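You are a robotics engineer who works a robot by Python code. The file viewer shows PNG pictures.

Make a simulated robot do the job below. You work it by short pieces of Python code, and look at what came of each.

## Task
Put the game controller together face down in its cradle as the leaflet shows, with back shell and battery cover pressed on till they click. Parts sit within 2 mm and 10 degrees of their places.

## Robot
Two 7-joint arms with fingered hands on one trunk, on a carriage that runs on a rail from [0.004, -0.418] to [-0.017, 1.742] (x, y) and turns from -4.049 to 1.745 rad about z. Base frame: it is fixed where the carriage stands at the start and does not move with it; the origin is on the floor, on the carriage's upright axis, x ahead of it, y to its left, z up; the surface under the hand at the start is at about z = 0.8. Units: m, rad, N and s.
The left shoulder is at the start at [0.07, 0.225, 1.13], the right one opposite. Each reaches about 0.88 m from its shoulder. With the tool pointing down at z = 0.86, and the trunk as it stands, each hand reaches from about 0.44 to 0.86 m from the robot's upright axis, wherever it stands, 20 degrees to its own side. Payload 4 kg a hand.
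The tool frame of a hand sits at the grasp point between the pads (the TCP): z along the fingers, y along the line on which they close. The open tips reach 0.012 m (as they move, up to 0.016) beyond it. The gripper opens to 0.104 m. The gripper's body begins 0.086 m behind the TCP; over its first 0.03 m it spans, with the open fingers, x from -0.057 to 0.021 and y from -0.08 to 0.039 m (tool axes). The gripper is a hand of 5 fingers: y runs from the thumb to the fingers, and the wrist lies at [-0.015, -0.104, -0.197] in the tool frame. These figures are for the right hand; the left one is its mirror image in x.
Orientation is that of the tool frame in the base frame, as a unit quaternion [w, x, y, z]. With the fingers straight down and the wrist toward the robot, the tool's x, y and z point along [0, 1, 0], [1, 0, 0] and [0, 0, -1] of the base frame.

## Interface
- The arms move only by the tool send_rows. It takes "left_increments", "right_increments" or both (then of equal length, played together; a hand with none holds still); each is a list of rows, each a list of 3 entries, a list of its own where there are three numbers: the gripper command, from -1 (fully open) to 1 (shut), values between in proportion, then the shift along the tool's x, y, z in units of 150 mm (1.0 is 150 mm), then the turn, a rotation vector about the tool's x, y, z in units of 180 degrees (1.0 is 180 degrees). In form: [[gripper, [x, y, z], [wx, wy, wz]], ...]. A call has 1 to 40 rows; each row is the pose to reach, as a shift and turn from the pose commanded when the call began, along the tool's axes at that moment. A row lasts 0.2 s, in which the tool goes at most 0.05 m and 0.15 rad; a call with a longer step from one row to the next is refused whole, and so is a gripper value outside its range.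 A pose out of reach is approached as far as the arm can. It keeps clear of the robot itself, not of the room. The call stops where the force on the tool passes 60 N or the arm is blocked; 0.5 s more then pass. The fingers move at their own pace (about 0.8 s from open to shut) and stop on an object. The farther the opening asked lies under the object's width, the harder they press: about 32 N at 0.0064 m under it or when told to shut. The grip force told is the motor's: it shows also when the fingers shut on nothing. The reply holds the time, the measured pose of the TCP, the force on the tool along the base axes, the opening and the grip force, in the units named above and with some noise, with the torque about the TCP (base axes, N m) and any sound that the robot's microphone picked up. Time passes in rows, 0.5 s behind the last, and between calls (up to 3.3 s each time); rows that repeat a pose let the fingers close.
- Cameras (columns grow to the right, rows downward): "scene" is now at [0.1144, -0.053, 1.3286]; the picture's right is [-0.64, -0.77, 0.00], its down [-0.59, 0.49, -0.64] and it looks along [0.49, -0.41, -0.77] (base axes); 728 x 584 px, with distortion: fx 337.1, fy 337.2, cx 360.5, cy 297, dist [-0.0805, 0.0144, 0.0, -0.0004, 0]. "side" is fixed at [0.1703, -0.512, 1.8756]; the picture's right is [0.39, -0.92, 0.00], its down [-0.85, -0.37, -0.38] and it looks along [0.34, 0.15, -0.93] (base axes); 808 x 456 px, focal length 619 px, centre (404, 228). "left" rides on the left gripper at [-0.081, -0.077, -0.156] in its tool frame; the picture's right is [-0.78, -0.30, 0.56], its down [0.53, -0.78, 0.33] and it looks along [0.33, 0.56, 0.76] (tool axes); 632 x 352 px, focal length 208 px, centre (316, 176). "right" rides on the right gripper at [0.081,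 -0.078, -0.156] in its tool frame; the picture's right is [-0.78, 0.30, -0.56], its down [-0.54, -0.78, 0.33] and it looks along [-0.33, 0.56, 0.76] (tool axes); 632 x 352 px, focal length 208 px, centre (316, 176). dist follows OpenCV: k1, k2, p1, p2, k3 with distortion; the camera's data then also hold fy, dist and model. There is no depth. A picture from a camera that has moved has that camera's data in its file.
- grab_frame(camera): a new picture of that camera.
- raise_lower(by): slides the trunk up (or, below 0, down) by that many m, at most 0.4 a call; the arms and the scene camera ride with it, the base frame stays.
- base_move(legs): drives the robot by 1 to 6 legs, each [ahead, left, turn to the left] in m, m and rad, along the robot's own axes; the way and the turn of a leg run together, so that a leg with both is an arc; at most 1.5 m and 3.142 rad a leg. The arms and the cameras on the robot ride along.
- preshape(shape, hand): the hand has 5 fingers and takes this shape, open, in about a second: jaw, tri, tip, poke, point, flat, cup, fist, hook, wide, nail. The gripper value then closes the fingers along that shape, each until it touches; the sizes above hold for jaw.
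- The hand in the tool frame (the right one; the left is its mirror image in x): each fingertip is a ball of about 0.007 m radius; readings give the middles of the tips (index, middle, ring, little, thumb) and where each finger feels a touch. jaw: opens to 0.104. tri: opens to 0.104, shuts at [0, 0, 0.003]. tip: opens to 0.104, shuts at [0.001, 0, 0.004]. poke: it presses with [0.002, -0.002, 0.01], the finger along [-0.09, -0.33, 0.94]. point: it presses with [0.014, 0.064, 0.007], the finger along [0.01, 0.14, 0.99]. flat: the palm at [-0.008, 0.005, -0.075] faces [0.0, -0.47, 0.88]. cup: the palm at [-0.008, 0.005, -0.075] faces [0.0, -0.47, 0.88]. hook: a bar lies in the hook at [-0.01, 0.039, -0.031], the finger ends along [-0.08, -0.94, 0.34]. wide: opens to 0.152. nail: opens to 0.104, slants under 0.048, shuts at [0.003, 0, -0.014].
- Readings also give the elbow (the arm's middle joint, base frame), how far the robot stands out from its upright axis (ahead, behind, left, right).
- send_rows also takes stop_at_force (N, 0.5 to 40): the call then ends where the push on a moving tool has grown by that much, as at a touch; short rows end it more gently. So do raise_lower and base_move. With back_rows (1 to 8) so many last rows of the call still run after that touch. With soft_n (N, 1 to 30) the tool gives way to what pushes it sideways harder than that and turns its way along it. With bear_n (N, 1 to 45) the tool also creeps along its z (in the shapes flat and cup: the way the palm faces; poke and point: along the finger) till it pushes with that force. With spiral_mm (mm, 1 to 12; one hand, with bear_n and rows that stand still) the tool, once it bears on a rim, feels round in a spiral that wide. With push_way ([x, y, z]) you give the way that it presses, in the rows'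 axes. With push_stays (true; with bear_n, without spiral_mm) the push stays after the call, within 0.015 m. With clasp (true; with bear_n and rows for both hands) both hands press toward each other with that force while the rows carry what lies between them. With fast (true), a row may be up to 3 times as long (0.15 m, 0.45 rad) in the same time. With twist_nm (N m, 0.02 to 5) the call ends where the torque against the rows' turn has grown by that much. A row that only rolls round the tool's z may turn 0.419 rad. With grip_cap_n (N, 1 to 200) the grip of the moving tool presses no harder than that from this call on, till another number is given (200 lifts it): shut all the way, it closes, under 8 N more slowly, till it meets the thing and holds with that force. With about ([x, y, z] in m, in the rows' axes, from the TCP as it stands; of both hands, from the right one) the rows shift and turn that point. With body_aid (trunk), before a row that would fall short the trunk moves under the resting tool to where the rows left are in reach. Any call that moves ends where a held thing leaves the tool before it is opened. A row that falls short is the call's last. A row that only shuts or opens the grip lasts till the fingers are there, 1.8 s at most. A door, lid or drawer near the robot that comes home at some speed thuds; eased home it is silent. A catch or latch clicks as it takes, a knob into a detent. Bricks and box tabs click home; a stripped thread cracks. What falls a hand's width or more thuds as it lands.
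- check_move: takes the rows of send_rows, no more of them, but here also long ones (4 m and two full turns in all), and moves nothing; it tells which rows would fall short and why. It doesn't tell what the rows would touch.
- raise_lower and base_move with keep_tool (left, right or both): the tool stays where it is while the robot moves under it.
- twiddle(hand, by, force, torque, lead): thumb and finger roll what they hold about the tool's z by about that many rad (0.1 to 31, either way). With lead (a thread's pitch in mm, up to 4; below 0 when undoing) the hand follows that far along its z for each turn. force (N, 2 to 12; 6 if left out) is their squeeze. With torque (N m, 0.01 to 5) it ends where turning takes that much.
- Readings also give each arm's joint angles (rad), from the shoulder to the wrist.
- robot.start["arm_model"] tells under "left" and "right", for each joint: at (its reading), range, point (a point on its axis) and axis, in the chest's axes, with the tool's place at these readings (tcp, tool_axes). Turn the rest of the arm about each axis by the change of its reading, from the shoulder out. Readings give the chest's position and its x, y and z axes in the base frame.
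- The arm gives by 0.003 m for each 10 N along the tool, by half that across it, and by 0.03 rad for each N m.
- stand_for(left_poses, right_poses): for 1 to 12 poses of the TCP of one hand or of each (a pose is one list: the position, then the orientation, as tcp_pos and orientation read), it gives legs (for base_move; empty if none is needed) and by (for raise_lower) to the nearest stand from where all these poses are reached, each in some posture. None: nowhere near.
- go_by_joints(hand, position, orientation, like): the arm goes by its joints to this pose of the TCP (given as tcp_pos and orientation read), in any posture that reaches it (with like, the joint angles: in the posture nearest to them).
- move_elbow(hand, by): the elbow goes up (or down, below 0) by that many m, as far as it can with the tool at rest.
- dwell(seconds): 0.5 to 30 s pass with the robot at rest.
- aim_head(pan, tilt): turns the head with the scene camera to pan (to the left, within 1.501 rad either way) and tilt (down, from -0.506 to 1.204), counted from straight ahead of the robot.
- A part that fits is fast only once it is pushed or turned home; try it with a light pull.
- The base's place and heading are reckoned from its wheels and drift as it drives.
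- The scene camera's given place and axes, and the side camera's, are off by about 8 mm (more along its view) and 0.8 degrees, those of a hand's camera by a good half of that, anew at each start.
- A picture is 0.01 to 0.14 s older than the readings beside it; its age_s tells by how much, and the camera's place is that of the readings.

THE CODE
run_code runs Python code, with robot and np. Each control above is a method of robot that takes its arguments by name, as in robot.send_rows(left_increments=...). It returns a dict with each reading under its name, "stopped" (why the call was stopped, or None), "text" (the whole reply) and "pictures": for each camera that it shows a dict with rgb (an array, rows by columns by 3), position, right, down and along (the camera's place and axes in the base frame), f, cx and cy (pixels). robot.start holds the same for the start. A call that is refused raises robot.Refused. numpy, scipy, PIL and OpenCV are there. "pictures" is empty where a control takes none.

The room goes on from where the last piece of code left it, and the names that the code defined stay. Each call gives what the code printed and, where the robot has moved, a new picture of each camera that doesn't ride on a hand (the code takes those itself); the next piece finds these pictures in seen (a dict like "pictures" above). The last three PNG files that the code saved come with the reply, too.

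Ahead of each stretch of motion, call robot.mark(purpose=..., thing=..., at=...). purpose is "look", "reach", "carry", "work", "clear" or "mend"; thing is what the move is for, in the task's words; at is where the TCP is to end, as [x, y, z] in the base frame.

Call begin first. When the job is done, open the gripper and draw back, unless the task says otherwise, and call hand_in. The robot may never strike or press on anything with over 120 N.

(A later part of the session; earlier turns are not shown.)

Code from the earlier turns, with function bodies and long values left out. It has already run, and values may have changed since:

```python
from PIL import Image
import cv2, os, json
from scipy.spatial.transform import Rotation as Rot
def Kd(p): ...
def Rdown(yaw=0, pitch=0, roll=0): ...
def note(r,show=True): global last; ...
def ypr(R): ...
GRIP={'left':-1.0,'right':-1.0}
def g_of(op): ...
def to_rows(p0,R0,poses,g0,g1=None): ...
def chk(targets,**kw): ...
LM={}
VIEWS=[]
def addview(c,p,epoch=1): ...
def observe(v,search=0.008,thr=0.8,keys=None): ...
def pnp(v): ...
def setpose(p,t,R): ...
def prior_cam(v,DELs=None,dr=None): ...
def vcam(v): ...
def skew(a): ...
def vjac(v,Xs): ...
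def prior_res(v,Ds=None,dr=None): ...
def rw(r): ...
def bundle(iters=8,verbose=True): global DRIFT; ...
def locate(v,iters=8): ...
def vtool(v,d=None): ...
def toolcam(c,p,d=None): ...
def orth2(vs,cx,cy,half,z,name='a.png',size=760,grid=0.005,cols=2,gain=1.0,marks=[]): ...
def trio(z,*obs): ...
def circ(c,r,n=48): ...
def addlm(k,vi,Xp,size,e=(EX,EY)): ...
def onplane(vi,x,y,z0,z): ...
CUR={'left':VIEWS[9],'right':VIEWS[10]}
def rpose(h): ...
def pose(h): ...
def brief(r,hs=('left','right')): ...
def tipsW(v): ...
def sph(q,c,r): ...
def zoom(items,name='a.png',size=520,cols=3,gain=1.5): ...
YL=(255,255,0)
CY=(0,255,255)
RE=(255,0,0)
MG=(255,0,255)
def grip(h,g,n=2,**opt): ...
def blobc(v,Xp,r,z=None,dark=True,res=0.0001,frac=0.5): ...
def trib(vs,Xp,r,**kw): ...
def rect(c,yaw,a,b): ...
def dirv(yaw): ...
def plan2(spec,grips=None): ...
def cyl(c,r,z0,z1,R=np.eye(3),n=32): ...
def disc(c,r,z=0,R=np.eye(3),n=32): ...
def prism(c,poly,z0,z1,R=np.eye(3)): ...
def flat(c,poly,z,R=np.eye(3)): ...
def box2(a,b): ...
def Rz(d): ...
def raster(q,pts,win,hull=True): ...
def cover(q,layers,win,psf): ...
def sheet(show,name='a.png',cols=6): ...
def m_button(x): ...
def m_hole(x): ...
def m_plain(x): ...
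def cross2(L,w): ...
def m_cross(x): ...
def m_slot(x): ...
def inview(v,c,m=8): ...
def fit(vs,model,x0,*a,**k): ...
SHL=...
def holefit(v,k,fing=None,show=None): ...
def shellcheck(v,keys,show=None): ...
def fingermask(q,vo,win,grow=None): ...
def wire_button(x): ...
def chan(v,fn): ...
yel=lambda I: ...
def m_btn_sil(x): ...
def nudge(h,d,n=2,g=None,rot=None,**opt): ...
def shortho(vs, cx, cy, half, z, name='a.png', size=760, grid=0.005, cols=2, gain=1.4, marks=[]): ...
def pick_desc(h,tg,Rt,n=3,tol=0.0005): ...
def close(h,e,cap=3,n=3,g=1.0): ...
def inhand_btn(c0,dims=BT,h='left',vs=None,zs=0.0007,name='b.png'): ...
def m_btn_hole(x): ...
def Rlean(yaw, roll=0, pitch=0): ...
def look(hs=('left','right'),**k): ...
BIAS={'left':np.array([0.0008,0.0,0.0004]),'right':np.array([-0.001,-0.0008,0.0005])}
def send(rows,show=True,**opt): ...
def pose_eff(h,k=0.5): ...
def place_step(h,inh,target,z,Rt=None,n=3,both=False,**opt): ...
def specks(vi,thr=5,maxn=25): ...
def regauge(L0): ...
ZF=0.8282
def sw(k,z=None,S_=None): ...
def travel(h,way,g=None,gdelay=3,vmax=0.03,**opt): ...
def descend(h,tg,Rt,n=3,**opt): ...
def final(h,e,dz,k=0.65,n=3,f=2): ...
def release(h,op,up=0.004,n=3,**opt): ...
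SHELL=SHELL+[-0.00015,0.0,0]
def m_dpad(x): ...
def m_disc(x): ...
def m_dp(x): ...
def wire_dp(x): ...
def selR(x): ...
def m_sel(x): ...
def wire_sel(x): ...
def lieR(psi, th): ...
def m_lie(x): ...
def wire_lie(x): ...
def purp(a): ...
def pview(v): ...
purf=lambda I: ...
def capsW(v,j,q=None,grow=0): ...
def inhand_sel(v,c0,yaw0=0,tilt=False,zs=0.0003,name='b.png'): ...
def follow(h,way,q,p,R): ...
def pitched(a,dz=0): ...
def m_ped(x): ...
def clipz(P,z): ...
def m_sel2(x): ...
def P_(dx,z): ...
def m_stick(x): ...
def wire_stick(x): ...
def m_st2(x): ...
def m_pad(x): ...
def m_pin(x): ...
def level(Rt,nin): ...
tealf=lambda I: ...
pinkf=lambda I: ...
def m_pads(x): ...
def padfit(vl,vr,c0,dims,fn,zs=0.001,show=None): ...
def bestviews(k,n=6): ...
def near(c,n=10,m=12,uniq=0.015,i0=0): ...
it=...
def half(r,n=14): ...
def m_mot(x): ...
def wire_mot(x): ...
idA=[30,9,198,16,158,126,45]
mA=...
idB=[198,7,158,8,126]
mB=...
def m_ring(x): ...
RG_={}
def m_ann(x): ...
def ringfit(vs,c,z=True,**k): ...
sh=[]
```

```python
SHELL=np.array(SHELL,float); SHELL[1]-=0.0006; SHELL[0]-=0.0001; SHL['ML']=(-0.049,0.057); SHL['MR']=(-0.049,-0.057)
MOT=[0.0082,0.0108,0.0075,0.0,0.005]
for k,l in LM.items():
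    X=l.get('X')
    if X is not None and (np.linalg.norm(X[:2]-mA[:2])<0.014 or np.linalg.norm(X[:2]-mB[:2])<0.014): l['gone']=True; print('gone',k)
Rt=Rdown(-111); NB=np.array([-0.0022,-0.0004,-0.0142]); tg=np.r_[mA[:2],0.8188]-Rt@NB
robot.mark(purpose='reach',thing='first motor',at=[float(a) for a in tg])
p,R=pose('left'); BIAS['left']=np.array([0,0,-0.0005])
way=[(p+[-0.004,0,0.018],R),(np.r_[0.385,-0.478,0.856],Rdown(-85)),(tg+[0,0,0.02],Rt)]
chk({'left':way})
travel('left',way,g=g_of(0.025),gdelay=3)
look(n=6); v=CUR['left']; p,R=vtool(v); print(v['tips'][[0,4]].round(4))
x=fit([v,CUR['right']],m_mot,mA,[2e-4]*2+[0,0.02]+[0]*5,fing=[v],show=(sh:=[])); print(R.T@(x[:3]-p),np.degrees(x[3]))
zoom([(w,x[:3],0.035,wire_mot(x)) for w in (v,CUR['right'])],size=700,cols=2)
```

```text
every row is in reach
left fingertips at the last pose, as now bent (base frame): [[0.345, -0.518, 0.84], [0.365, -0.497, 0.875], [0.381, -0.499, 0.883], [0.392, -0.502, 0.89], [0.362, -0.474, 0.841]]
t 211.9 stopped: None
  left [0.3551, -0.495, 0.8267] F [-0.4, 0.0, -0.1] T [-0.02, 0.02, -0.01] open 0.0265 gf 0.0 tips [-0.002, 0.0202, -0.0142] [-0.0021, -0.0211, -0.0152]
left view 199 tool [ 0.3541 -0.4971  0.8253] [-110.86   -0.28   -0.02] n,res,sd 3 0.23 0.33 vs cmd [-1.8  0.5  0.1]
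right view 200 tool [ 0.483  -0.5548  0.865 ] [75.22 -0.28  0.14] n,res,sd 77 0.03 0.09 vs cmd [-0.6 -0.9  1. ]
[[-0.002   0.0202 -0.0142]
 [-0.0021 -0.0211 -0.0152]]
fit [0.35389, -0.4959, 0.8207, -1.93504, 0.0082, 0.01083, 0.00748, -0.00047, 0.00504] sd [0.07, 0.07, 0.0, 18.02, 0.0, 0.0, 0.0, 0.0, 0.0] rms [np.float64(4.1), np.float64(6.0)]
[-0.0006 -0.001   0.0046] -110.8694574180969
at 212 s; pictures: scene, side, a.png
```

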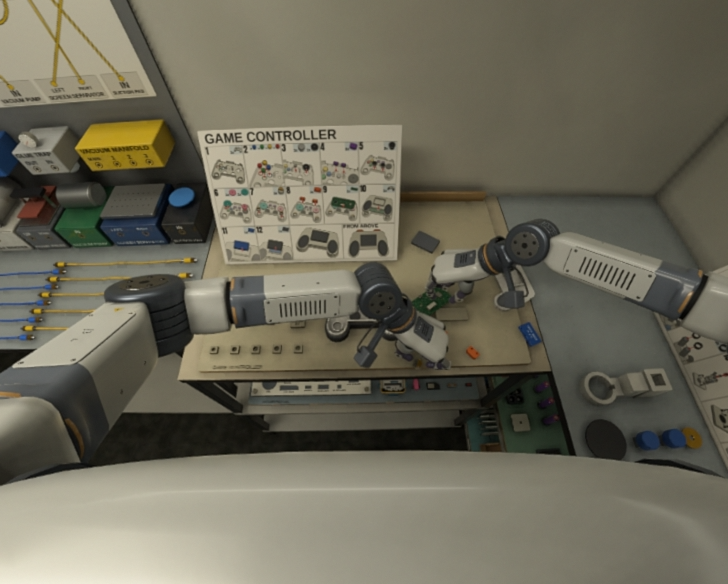

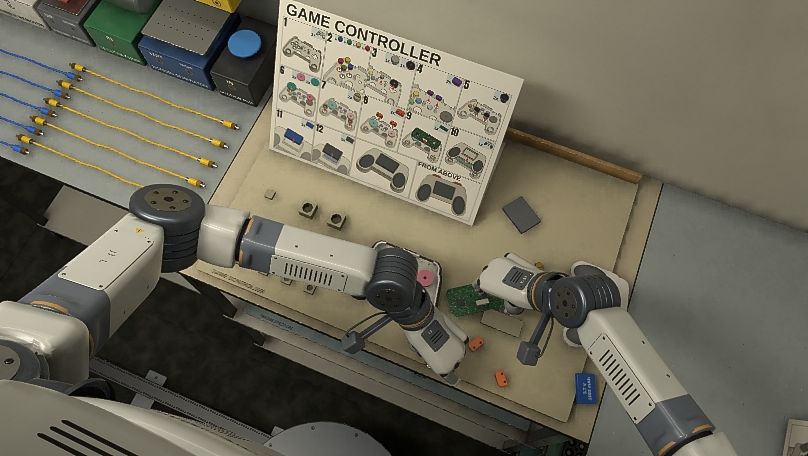

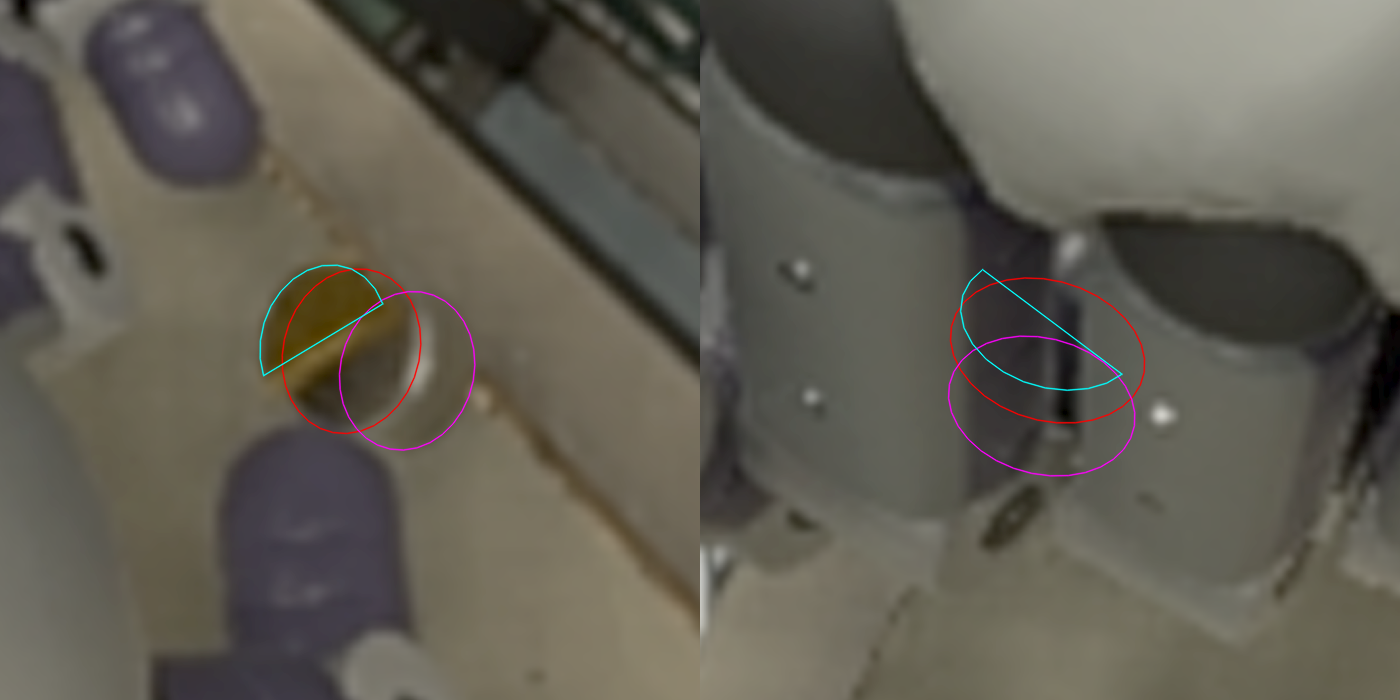

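```python
x=fit([v],m_mot,mA,[2e-4]*2+[0,0.02]+[0]*5,fing=[v]); 
tg=np.r_[x[:2],0]-Rt@np.array([-0.0022,-0.0004,0]); tg[2]=0.8037
e=descend('left',tg,Rt,n=4,stop_at_force=2.5)
v=CUR['left']; p,R=vtool(v); T=tipsW(v); print(T[[0,4]].round(4))
x=fit([v],m_mot,mA,[2e-4]*2+[0,0.02]+[0]*5,fing=[v],show=(sh:=[])); print(R.T@(x[:3]-p),np.degrees(x[3]))
zoom([(v,x[:3],0.03,wire_mot(x)+[(sph(vcam(v),T[0],.0063),CY),(sph(vcam(v),T[4],.0077),CY)])],size=600,cols=1)
```

```text
fit [0.35373, -0.49603, 0.8207, -1.88448, 0.0082, 0.01083, 0.00748, -0.00047, 0.00504] sd [0.08, 0.08, 0.0, 17.51, 0.0, 0.0, 0.0, 0.0, 0.0] rms [np.float64(4.0)]
t 213.1 stopped: None
  left [0.3555, -0.4975, 0.8053] F [-0.1, 0.6, -0.5] T [0.0, -0.03, 0.01] open 0.0265 gf 0.1 tips [-0.002, 0.0202, -0.0142] [-0.0021, -0.0211, -0.0152]
left view 201 tool [ 0.3552 -0.4978  0.8039] [-110.82   -0.1    -0.14] n,res,sd 1 0.01 0.86 vs cmd [-1.4 -0.4 -0. ]
err [ 0.44  0.57 -0.18]
[[ 0.3462 -0.5159  0.8181]
 [ 0.3608 -0.4773  0.819 ]]
fit [0.35484, -0.49597, 0.8207, -1.83468, 0.0082, 0.01083, 0.00748, -0.00047, 0.00504] sd [0.1, 0.14, 0.0, 56.26, 0.0, 0.0, 0.0, 0.0, 0.0] rms [np.float64(5.0)]
[-0.001  -0.0015 -0.0168] -105.11939937958219
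at 213 s; pictures: scene, side, a.png
```

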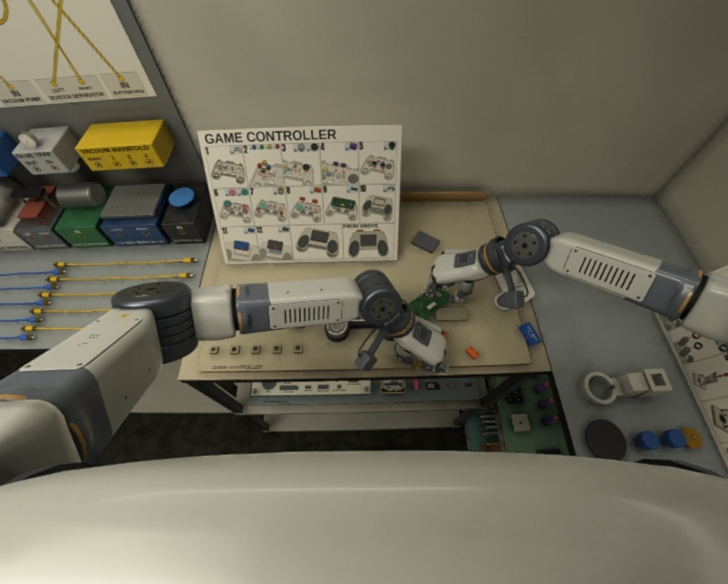

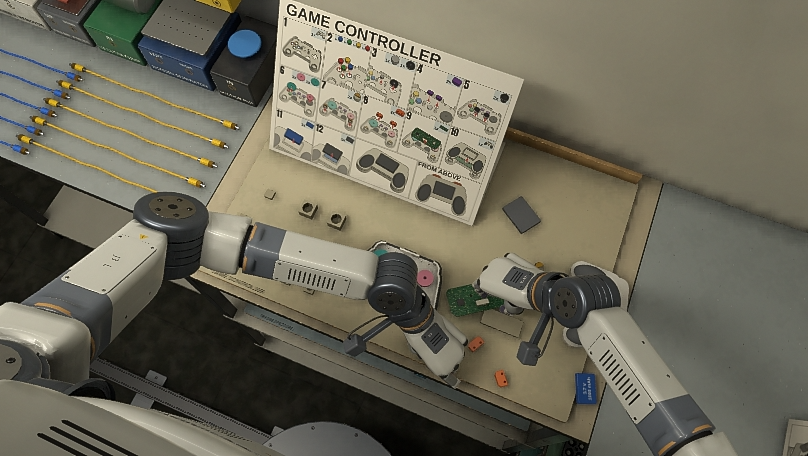

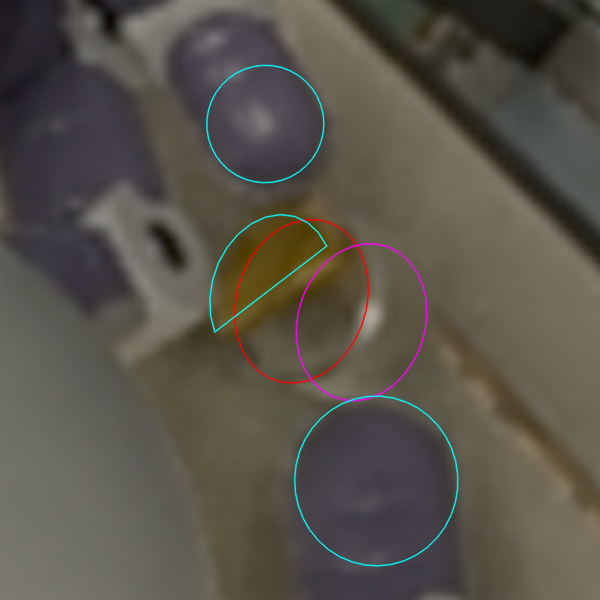

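```python
goldf=lambda I:np.clip((I[...,0]-I[...,2])/(I.mean(2)+10)*220,0,255)
def m_gold(x):
    R=Rz(np.degrees(x[3])); return [prism(x[:3],half(x[6]),x[7],x[8],R)]
def goldfit(vs,x0,st=[2e-4,2e-4,0,0.02],fing=None,prior=None,**k): return fit([chan(w,goldf) for w in vs],m_gold,x0,list(st)+[0]*(len(x0)-len(st)),fing=fing,prior=prior,**k)
sh=[]
xg_=goldfit([VIEWS[i] for i in idA],mA,[2e-4]*3+[0.02,0,0,2e-4,2e-4,0],show=sh); print(np.degrees(xg_[3]))
for i in (199,201):
    w=VIEWS[i]; p,R=vtool(w); x=goldfit([w],xg_,fing=[w],show=sh); print(R.T@(x[:3]-p),np.degrees(x[3]))
sheet(sh,'b.png',5)
zoom([(w,x[:3],0.02,wire_mot(x)) for w in (v,chan(v,goldf))],size=600,cols=2,gain=2)
```

```text
fit [0.35386, -0.49596, 0.82062, -1.97899, 0.0082, 0.01083, 0.0077, 0.00055, 0.00504] sd [0.01, 0.01, 0.02, 2.19, 0.0, 0.0, 0.01, 0.03, 0.0] rms [np.float64(9.6), np.float64(7.7), np.float64(10.3), np.float64(9.4), np.float64(7.8), np.float64(9.0), np.float64(8.1)]
-113.38756001329854
fit [0.35363, -0.49504, 0.82062, -1.94776, 0.0082, 0.01083, 0.0077, 0.00055, 0.00504] sd [0.04, 0.03, 0.0, 6.39, 0.0, 0.0, 0.0, 0.0, 0.0] rms [np.float64(11.3)]
[-0.0012 -0.0017  0.0046] -111.59854849598054
fit [0.3539, -0.49531, 0.82062, -1.94758, 0.0082, 0.01083, 0.0077, 0.00055, 0.00504] sd [0.03, 0.03, 0.0, 5.73, 0.0, 0.0, 0.0, 0.0, 0.0] rms [np.float64(11.1)]
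[-0.0021 -0.0018 -0.0167] -111.58805805657443
at 213 s; pictures: b.png, a.png
```

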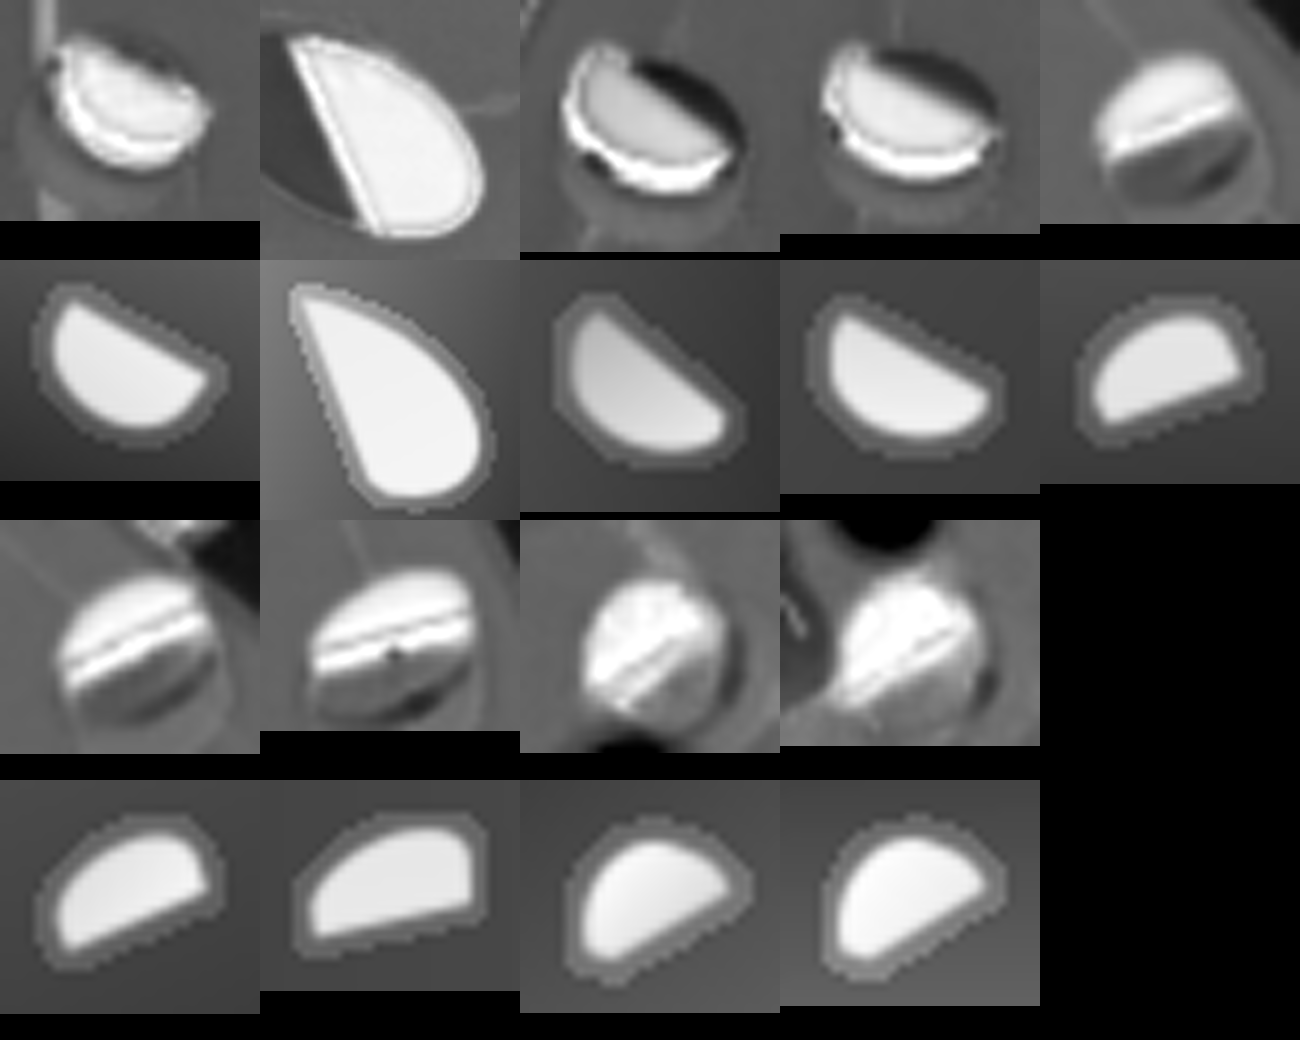

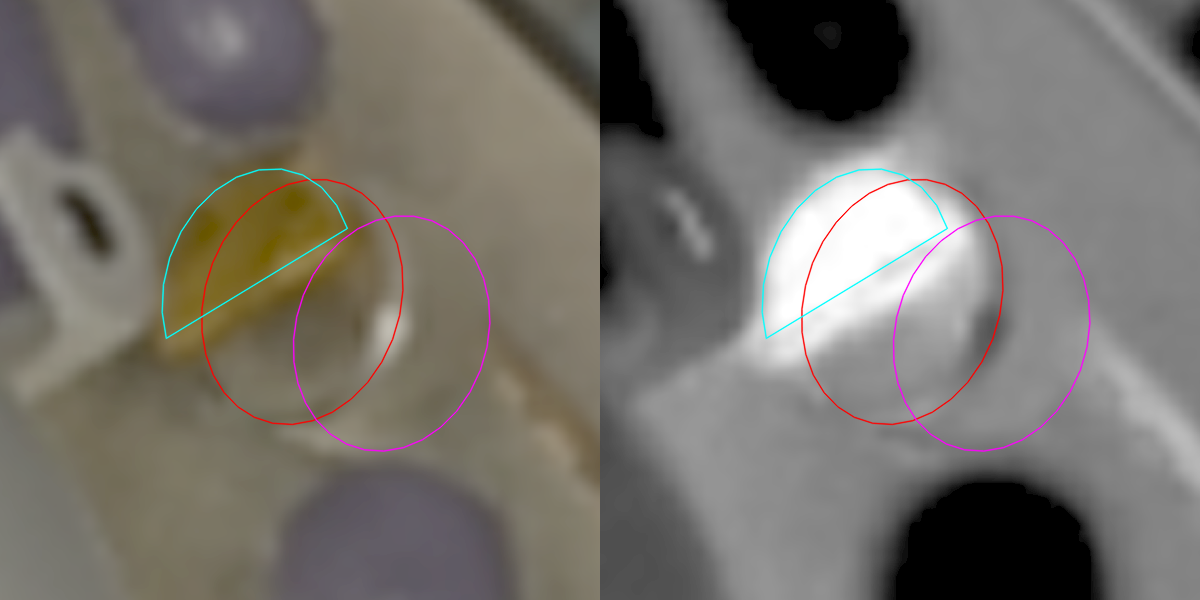

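```python
close('left',np.array([0.0003,0.0005,0]),cap=4)
if 0.012<last['left_opening']<0.02:
    robot.mark(purpose='carry',thing='first motor',at=[float(a) for a in sw('ML',0.828)])
    p,R=pose('left'); send({'left_increments':to_rows(p,R,[(p+[0.0005*i,0,z_],R) for i,z_ in enumerate((0.004,0.012,0.022))],GRIP['left'])})
look(n=6); v=CUR['left']; p,R=vtool(v); print(v['tips'][[0,4]].round(4))
x=goldfit([v],np.r_[p+R@[-0.002,-0.0005,-0.0167],xg_[3:]],fing=[v]); inh=R.T@(x[:3]-p); print(inh,np.degrees(x[3]))
zoom([(w,x[:3],0.03,wire_mot(x)) for w in (v,CUR['right'])],size=600,cols=2,gain=2)
```

```text
t 214.9 stopped: None
  left [0.3579, -0.4964, 0.8039] F [0.2, 0.0, 0.8] T [0.01, 0.03, 0.02] open 0.0126 gf 4.3 tips [-0.0025, 0.0125, -0.0122] [-0.0025, -0.0143, -0.0151]
  > left_mean force: [-0.06, 0.27, 0.29]
  > left_touch: [[-0.003, 0.0077, -0.0133], -, -, -, [-0.0044, -0.0089, -0.0152]]
  > right_mean force: [-0.14, 0.11, -0.09]
t 215.9 stopped: None
  left [0.3565, -0.4963, 0.8278] F [-0.1, 0.7, 0.2] T [-0.01, -0.02, 0.0] open 0.0126 gf 3.9 tips [-0.0025, 0.0125, -0.0122] [-0.0025, -0.0143, -0.0151]
  > left_touch: [[-0.0032, 0.0076, -0.0127], -, -, -, [-0.0029, -0.01, -0.0151]]
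left view 202 tool [ 0.3567 -0.4979  0.8262] [-110.81   -0.17   -0.02] n,res,sd 4 0.22 0.33 vs cmd [-1.1 -0.8  0.3]
right view 203 tool [ 0.483  -0.555   0.8649] [75.23 -0.28  0.15] n,res,sd 78 0.03 0.09 vs cmd [-0.6 -1.   0.9]
[[-0.0025  0.0125 -0.0122]
 [-0.0025 -0.0143 -0.0151]]
fit [0.35492, -0.49535, 0.84289, -1.96189, 0.0082, 0.01083, 0.0077, 0.00055, 0.00504] sd [0.05, 0.06, 0.0, 5.69, 0.0, 0.0, 0.0, 0.0, 0.0] rms [np.float64(12.7)]
[-0.0026 -0.0017 -0.0167] -112.40816656630452
at 216 s; pictures: scene, side, a.png
```

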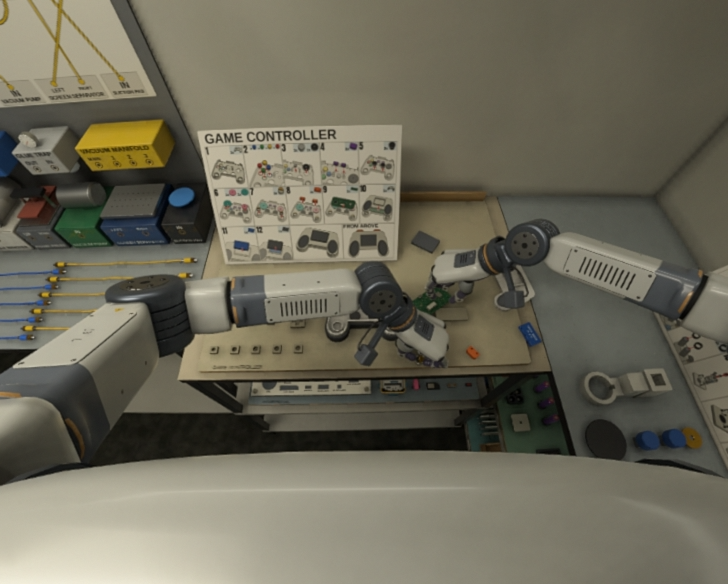

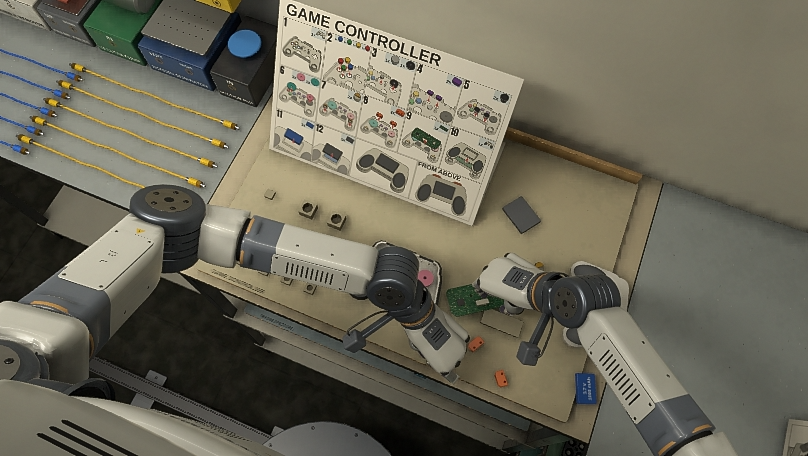

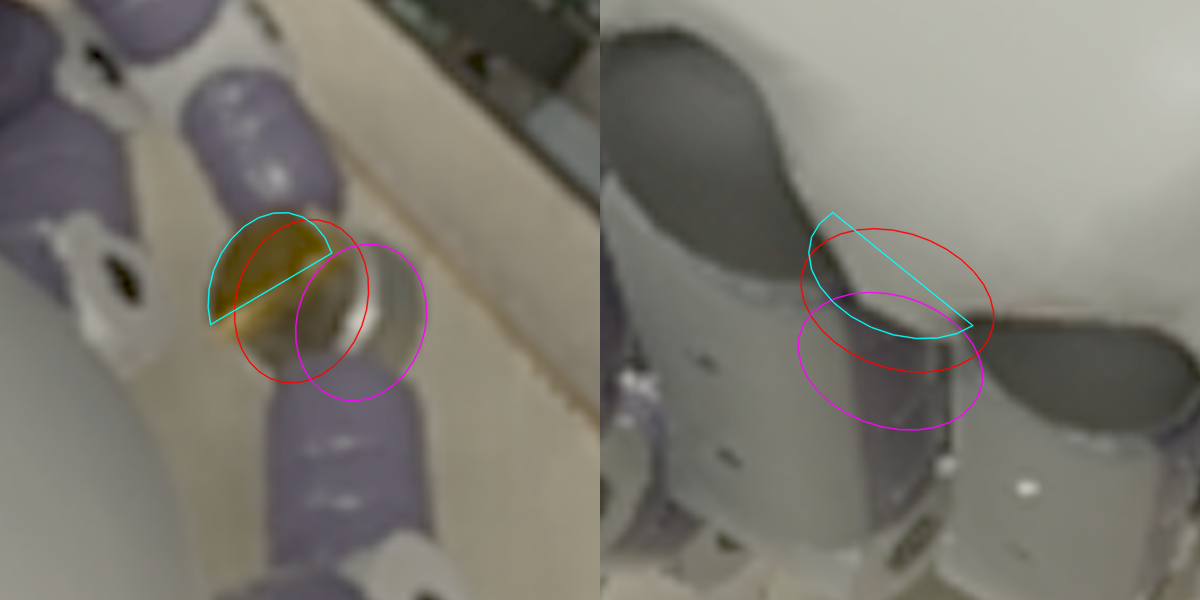

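```python
inh=np.array([-0.0026,-0.0013,-0.0167]); Rt=Rdown(1.5); tM=sw('ML'); tgt=np.r_[tM[:2],0.8355]-Rt@inh*np.array([1,1,0])
p,R=pose('left')
way=[(p+[0.008,0.025,0.022],Rdown(-98)),(tgt+[-0.008,-0.018,0.02],Rdown(-10)),(tgt,Rt)]
chk({'left':way})
travel('left',way)
look(n=6); v=CUR['left']; p,R=vtool(v); print(v['tips'][[0,4]].round(4))
x=goldfit([v,CUR['right']],np.r_[p+R@inh,0.0,xg_[4:]],[2e-4]*3+[0.02],fing=[v]); print(R.T@(x[:3]-p),np.degrees(x[3]))
x=fit([v,CUR['right']],m_mot,np.r_[x[:4],mA[4:],0,0],[2e-4]*3+[0.02]+[0]*5+[0.02]*2,fing=[v],prior=[.001,.001,.001,.1]+[1]*5+[.05,.05]); print(R.T@(x[:3]-p),np.degrees(x[[3,9,10]]),(x[:3]-tM)*1000)
zoom([(w,x[:3]-[0,0,.008],0.03,wire_mot(x)+[(circ(tM+[0,0,.0062],0.00977),YL)]) for w in (v,CUR['right'])],size=700,cols=2,gain=1.7)
```

```text
every row is in reach
left fingertips at the last pose, as now bent (base frame): [[0.45, -0.331, 0.85], [0.433, -0.319, 0.892], [0.43, -0.303, 0.899], [0.43, -0.292, 0.905], [0.422, -0.331, 0.852]]
t 220.0 stopped: None
  left [0.4375, -0.3264, 0.8367] F [0.7, -0.6, -0.1] T [0.0, 0.0, -0.01] open 0.0126 gf 3.8 tips [-0.0025, 0.0125, -0.0122] [-0.0025, -0.0143, -0.0151]
  > left_touch: [[-0.0028, 0.008, -0.0138], -, -, -, [-0.0024, -0.0101, -0.015]]
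left view 204 tool [ 0.4376 -0.3275  0.837 ] [1.41 0.1  0.32] n,res,sd 64 0.04 0.07 vs cmd [0.3 1.6 0. ]
right view 205 tool [ 0.4829 -0.5548  0.865 ] [75.22 -0.27  0.16] n,res,sd 76 0.02 0.08 vs cmd [-0.6 -0.8  1. ]
[[-0.0025  0.0125 -0.0122]
 [-0.0025 -0.0143 -0.0151]]
fit [0.43605, -0.33057, 0.85321, 0.07882, 0.0082, 0.01083, 0.0077, 0.00055, 0.00504] sd [0.04, 0.07, 0.08, 6.46, 0.0, 0.0, 0.0, 0.0, 0.0] rms [np.float64(10.0), np.float64(10.8)]
[-0.003  -0.0017 -0.0162] 4.515802146224114
fit [0.4367, -0.33007, 0.85295, 0.17258, 0.0082, 0.01083, 0.00748, -0.00047, 0.00504, -0.04093, -0.00394] sd [0.1, 0.12, 0.16, 21.02, 0.0, 0.0, 0.0, 0.0, 0.0, 12.47, 13.13] rms [np.float64(6.1), np.float64(6.9)]
[-0.0025 -0.001  -0.0159] [ 9.8884 -2.3453 -0.2257] [ 2.1747  1.5495 24.7544]
at 220 s; pictures: scene, side, a.png
```

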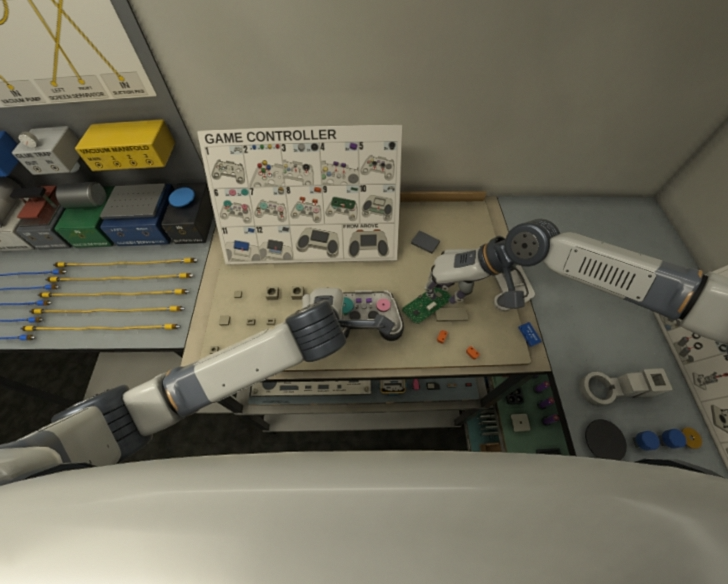

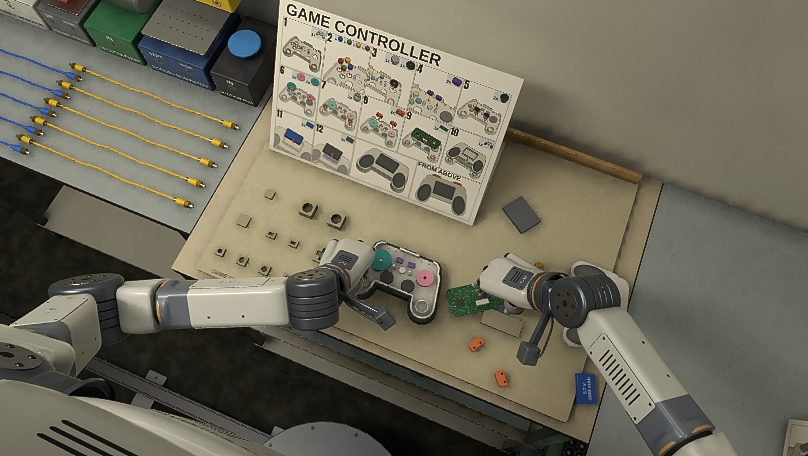

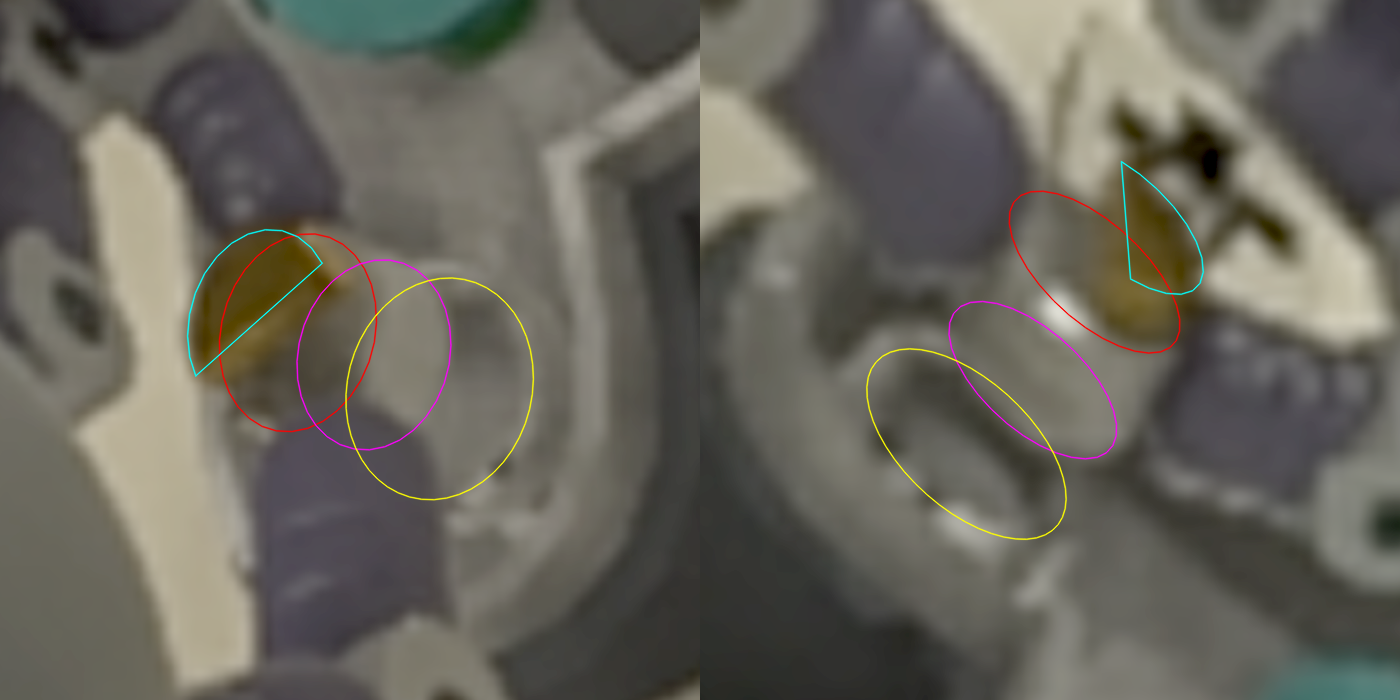

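```python
inh=np.array([-0.0027,-0.0013,-0.0161]); BIAS['left']=np.array([0.0002,0.0008,0.0])
e=place_step('left',inh,tM,0.8292,Rdown(-1),n=3,both=True,stop_at_force=2)
v=CUR['left']; p,R=vtool(v)
x=goldfit([v,CUR['right']],np.r_[p+R@inh,0.0,xg_[4:]],[2e-4]*3+[0.02],fing=[v]); print(R.T@(x[:3]-p),np.degrees(x[3]),(x[:3]-tM)*1000)
zoom([(w,x[:3]-[0,0,.006],0.028,wire_mot(x)+[(circ(tM+[0,0,.0062],0.00977),YL)]) for w in (v,CUR['right'])],size=700,cols=2,gain=1.9)
```

```text
t 221.5 stopped: stopped in row 3 (left hand): the force on the tool changed by as much as was asked; the commanded pose now lies on the row's line, as far along as the tool got
  left [0.4365, -0.3297, 0.8327] F [0.9, 0.3, 0.5] T [-0.02, 0.02, -0.02] open 0.0125 gf 4.3 tips [-0.0048, 0.0133, -0.0143] [-0.0017, -0.0152, -0.0151]
  > left_touch: [[-0.0031, 0.0076, -0.007], -, -, -, [-0.0036, -0.0122, -0.0087]]
  > stopped in row 3 (left hand): the force on the tool changed by as much as was asked; the commanded pose now lies on the row's line, as far along as the tool got
left view 206 tool [ 0.4361 -0.3301  0.8312] [-1.13  0.1   0.12] n,res,sd 64 0.03 0.06 vs cmd [-0.  0. -0.]
right view 207 tool [ 0.4828 -0.5549  0.865 ] [75.22 -0.27  0.15] n,res,sd 78 0.02 0.08 vs cmd [-0.7 -0.9  1. ]
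part err [-0.3   1.17] z 0.8312
fit [0.43342, -0.33351, 0.84852, 0.025, 0.0082, 0.01083, 0.0077, 0.00055, 0.00504] sd [0.04, 0.08, 0.08, 6.11, 0.0, 0.0, 0.0, 0.0, 0.0] rms [np.float64(12.0), np.float64(10.8)]
[-0.0034 -0.0027 -0.0173] 1.432455558824634 [-1.1022 -1.8913 20.3168]
at 222 s; pictures: scene, side, a.png
```

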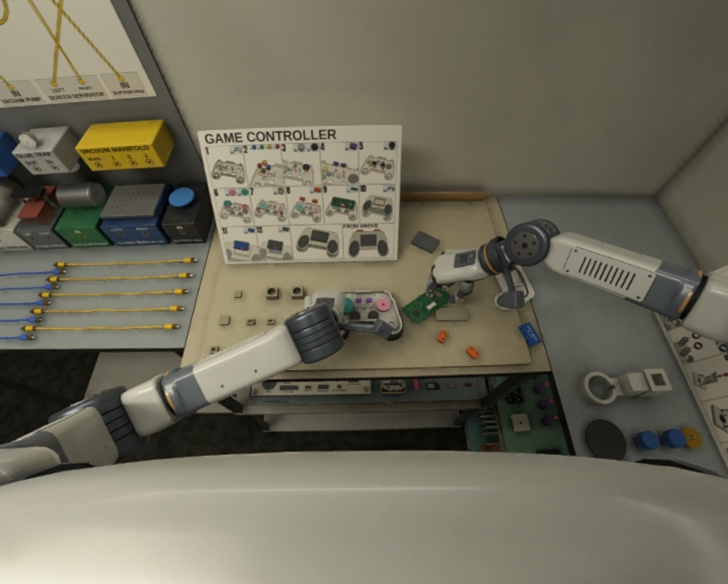

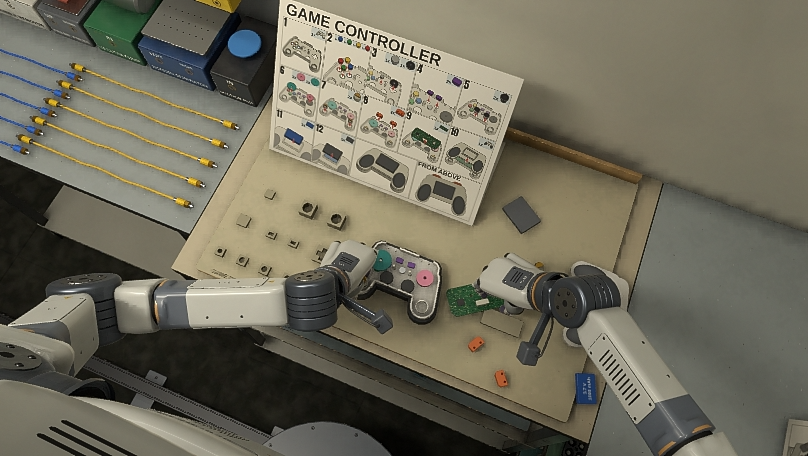

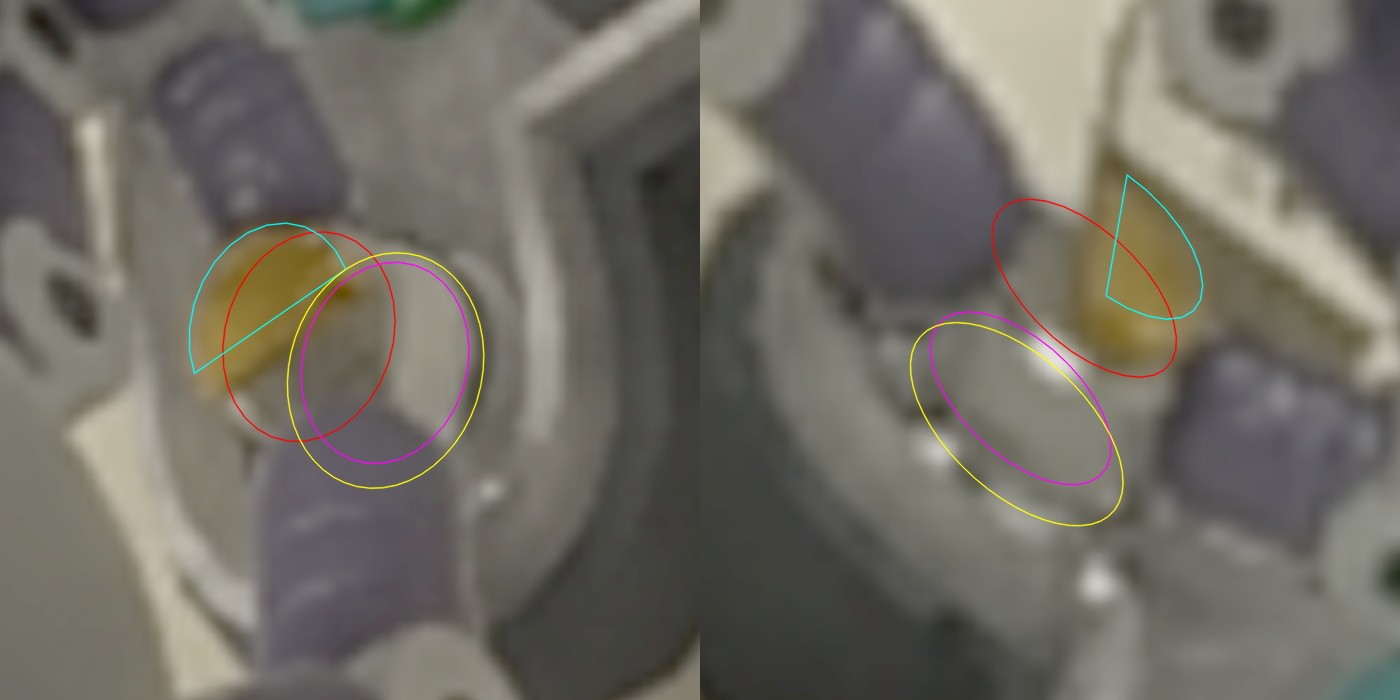

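```python
import inspect
look(n=8)
print(len(VIEWS))
tM=sw('ML',ZF+0.0062)
p,R=pose('left'); print(p,ypr(R)); print(last['text'])
print(mA)
zoom([(VIEWS[-2],tM,0.03,[(circ(tM,0.0114),YL)]),(VIEWS[-1],tM,0.03,[(circ(tM,0.0114),YL)])],'a.png',size=760,cols=2)
Image.fromarray(np.vstack([cv2.resize(VIEWS[-2]['p']['rgb'],None,fx=2,fy=2),cv2.resize(VIEWS[-1]['p']['rgb'],None,fx=2,fy=2)])).save('b.png')
```

```text
left view 208 tool [ 0.4361 -0.3301  0.8312] [-1.13  0.1   0.12] n,res,sd 64 0.04 0.06 vs cmd [-0.  0. -0.]
right view 209 tool [ 0.4828 -0.5549  0.865 ] [75.22 -0.27  0.15] n,res,sd 78 0.03 0.08 vs cmd [-0.7 -0.9  1. ]
210
[ 0.4361 -0.3301  0.8312] [-1.1277  0.1015  0.1177]
time_s: 221.5
left_tcp_pos: [0.4365, -0.3297, 0.8327]
left_orientation: [-0.002, 0.714, 0.7, -0.001]
left_ft_force: [0.9, 0.3, 0.5]
left_ft_torque: [-0.02, 0.02, -0.02]
left_opening: 0.0125
left_gripper_force: 4.3
left_shape: nail
left_fingertips: [[-0.0048, 0.0133, -0.0143], [0.0095, -0.0044, -0.0552], [0.0257, -0.0059, -0.063], [0.0358, -0.0061, -0.0681], [-0.0017, -0.0152, -0.0151]]
left_touch: [[-0.0031, 0.0076, -0.007], -, -, -, [-0.0036, -0.0122, -0.0087]]
left_joint angles: [0.368, 0.456, -1.115, 1.946, -0.056, -1.417, 1.162]
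left_elbow: [0.1958, -0.0218, 1.0128]
right_tcp_pos: [0.483, -0.5549, 0.8648]
right_orientation: [-0.002, 0.129, 0.992, 0.001]
right_ft_force: [0.0, 0.9, 0.5]
right_ft_torque: [0.01, -0.02, 0.01]
right_opening: 0.0257
right_gripper_force: 0.2
right_shape: tip
right_fingertips: [[-0.0001, 0.0202, 0.0039], [-0.0086, -0.0037, -0.0475], [-0.0249, -0.0067, -0.0547], [-0.0368, -0.0073, -0.0616], [-0.0004, -0.0213, 0.0028]]
right_joint angles: [0.911, 0.92, -1.405, 1.689, 1.587, -0.735, -0.773]
right_elbow: [0.2475, -0.8647, 1.1662]
left joints allow a turn about the tool's z of: [4.363, -1.222]
trunk travel left (down, up): [-0.795, 0.145]
robot x, y, heading: [0.0044, -0.3803, -0.008]
stands out: [0.547, 0.228, 2.343, 0.555]
chest position: [0.0038, -0.3797, 1.299]
chest axes: [[1.0, -0.0078, 0.0001], [0.0078, 1.0, 0.0], [-0.0001, 0.0, 1.0]]
head pan, tilt: [-0.002, 1.049]
stopped in row 3 (left hand): the force on the tool changed by as much as was asked; the commanded pose now lies on the row's line, as far along as the tool got
[ 0.3538 -0.4963  0.8207 -1.942   0.0082  0.0108  0.0075 -0.0005  0.005 ]
at 222 s; pictures: a.png, b.png
```

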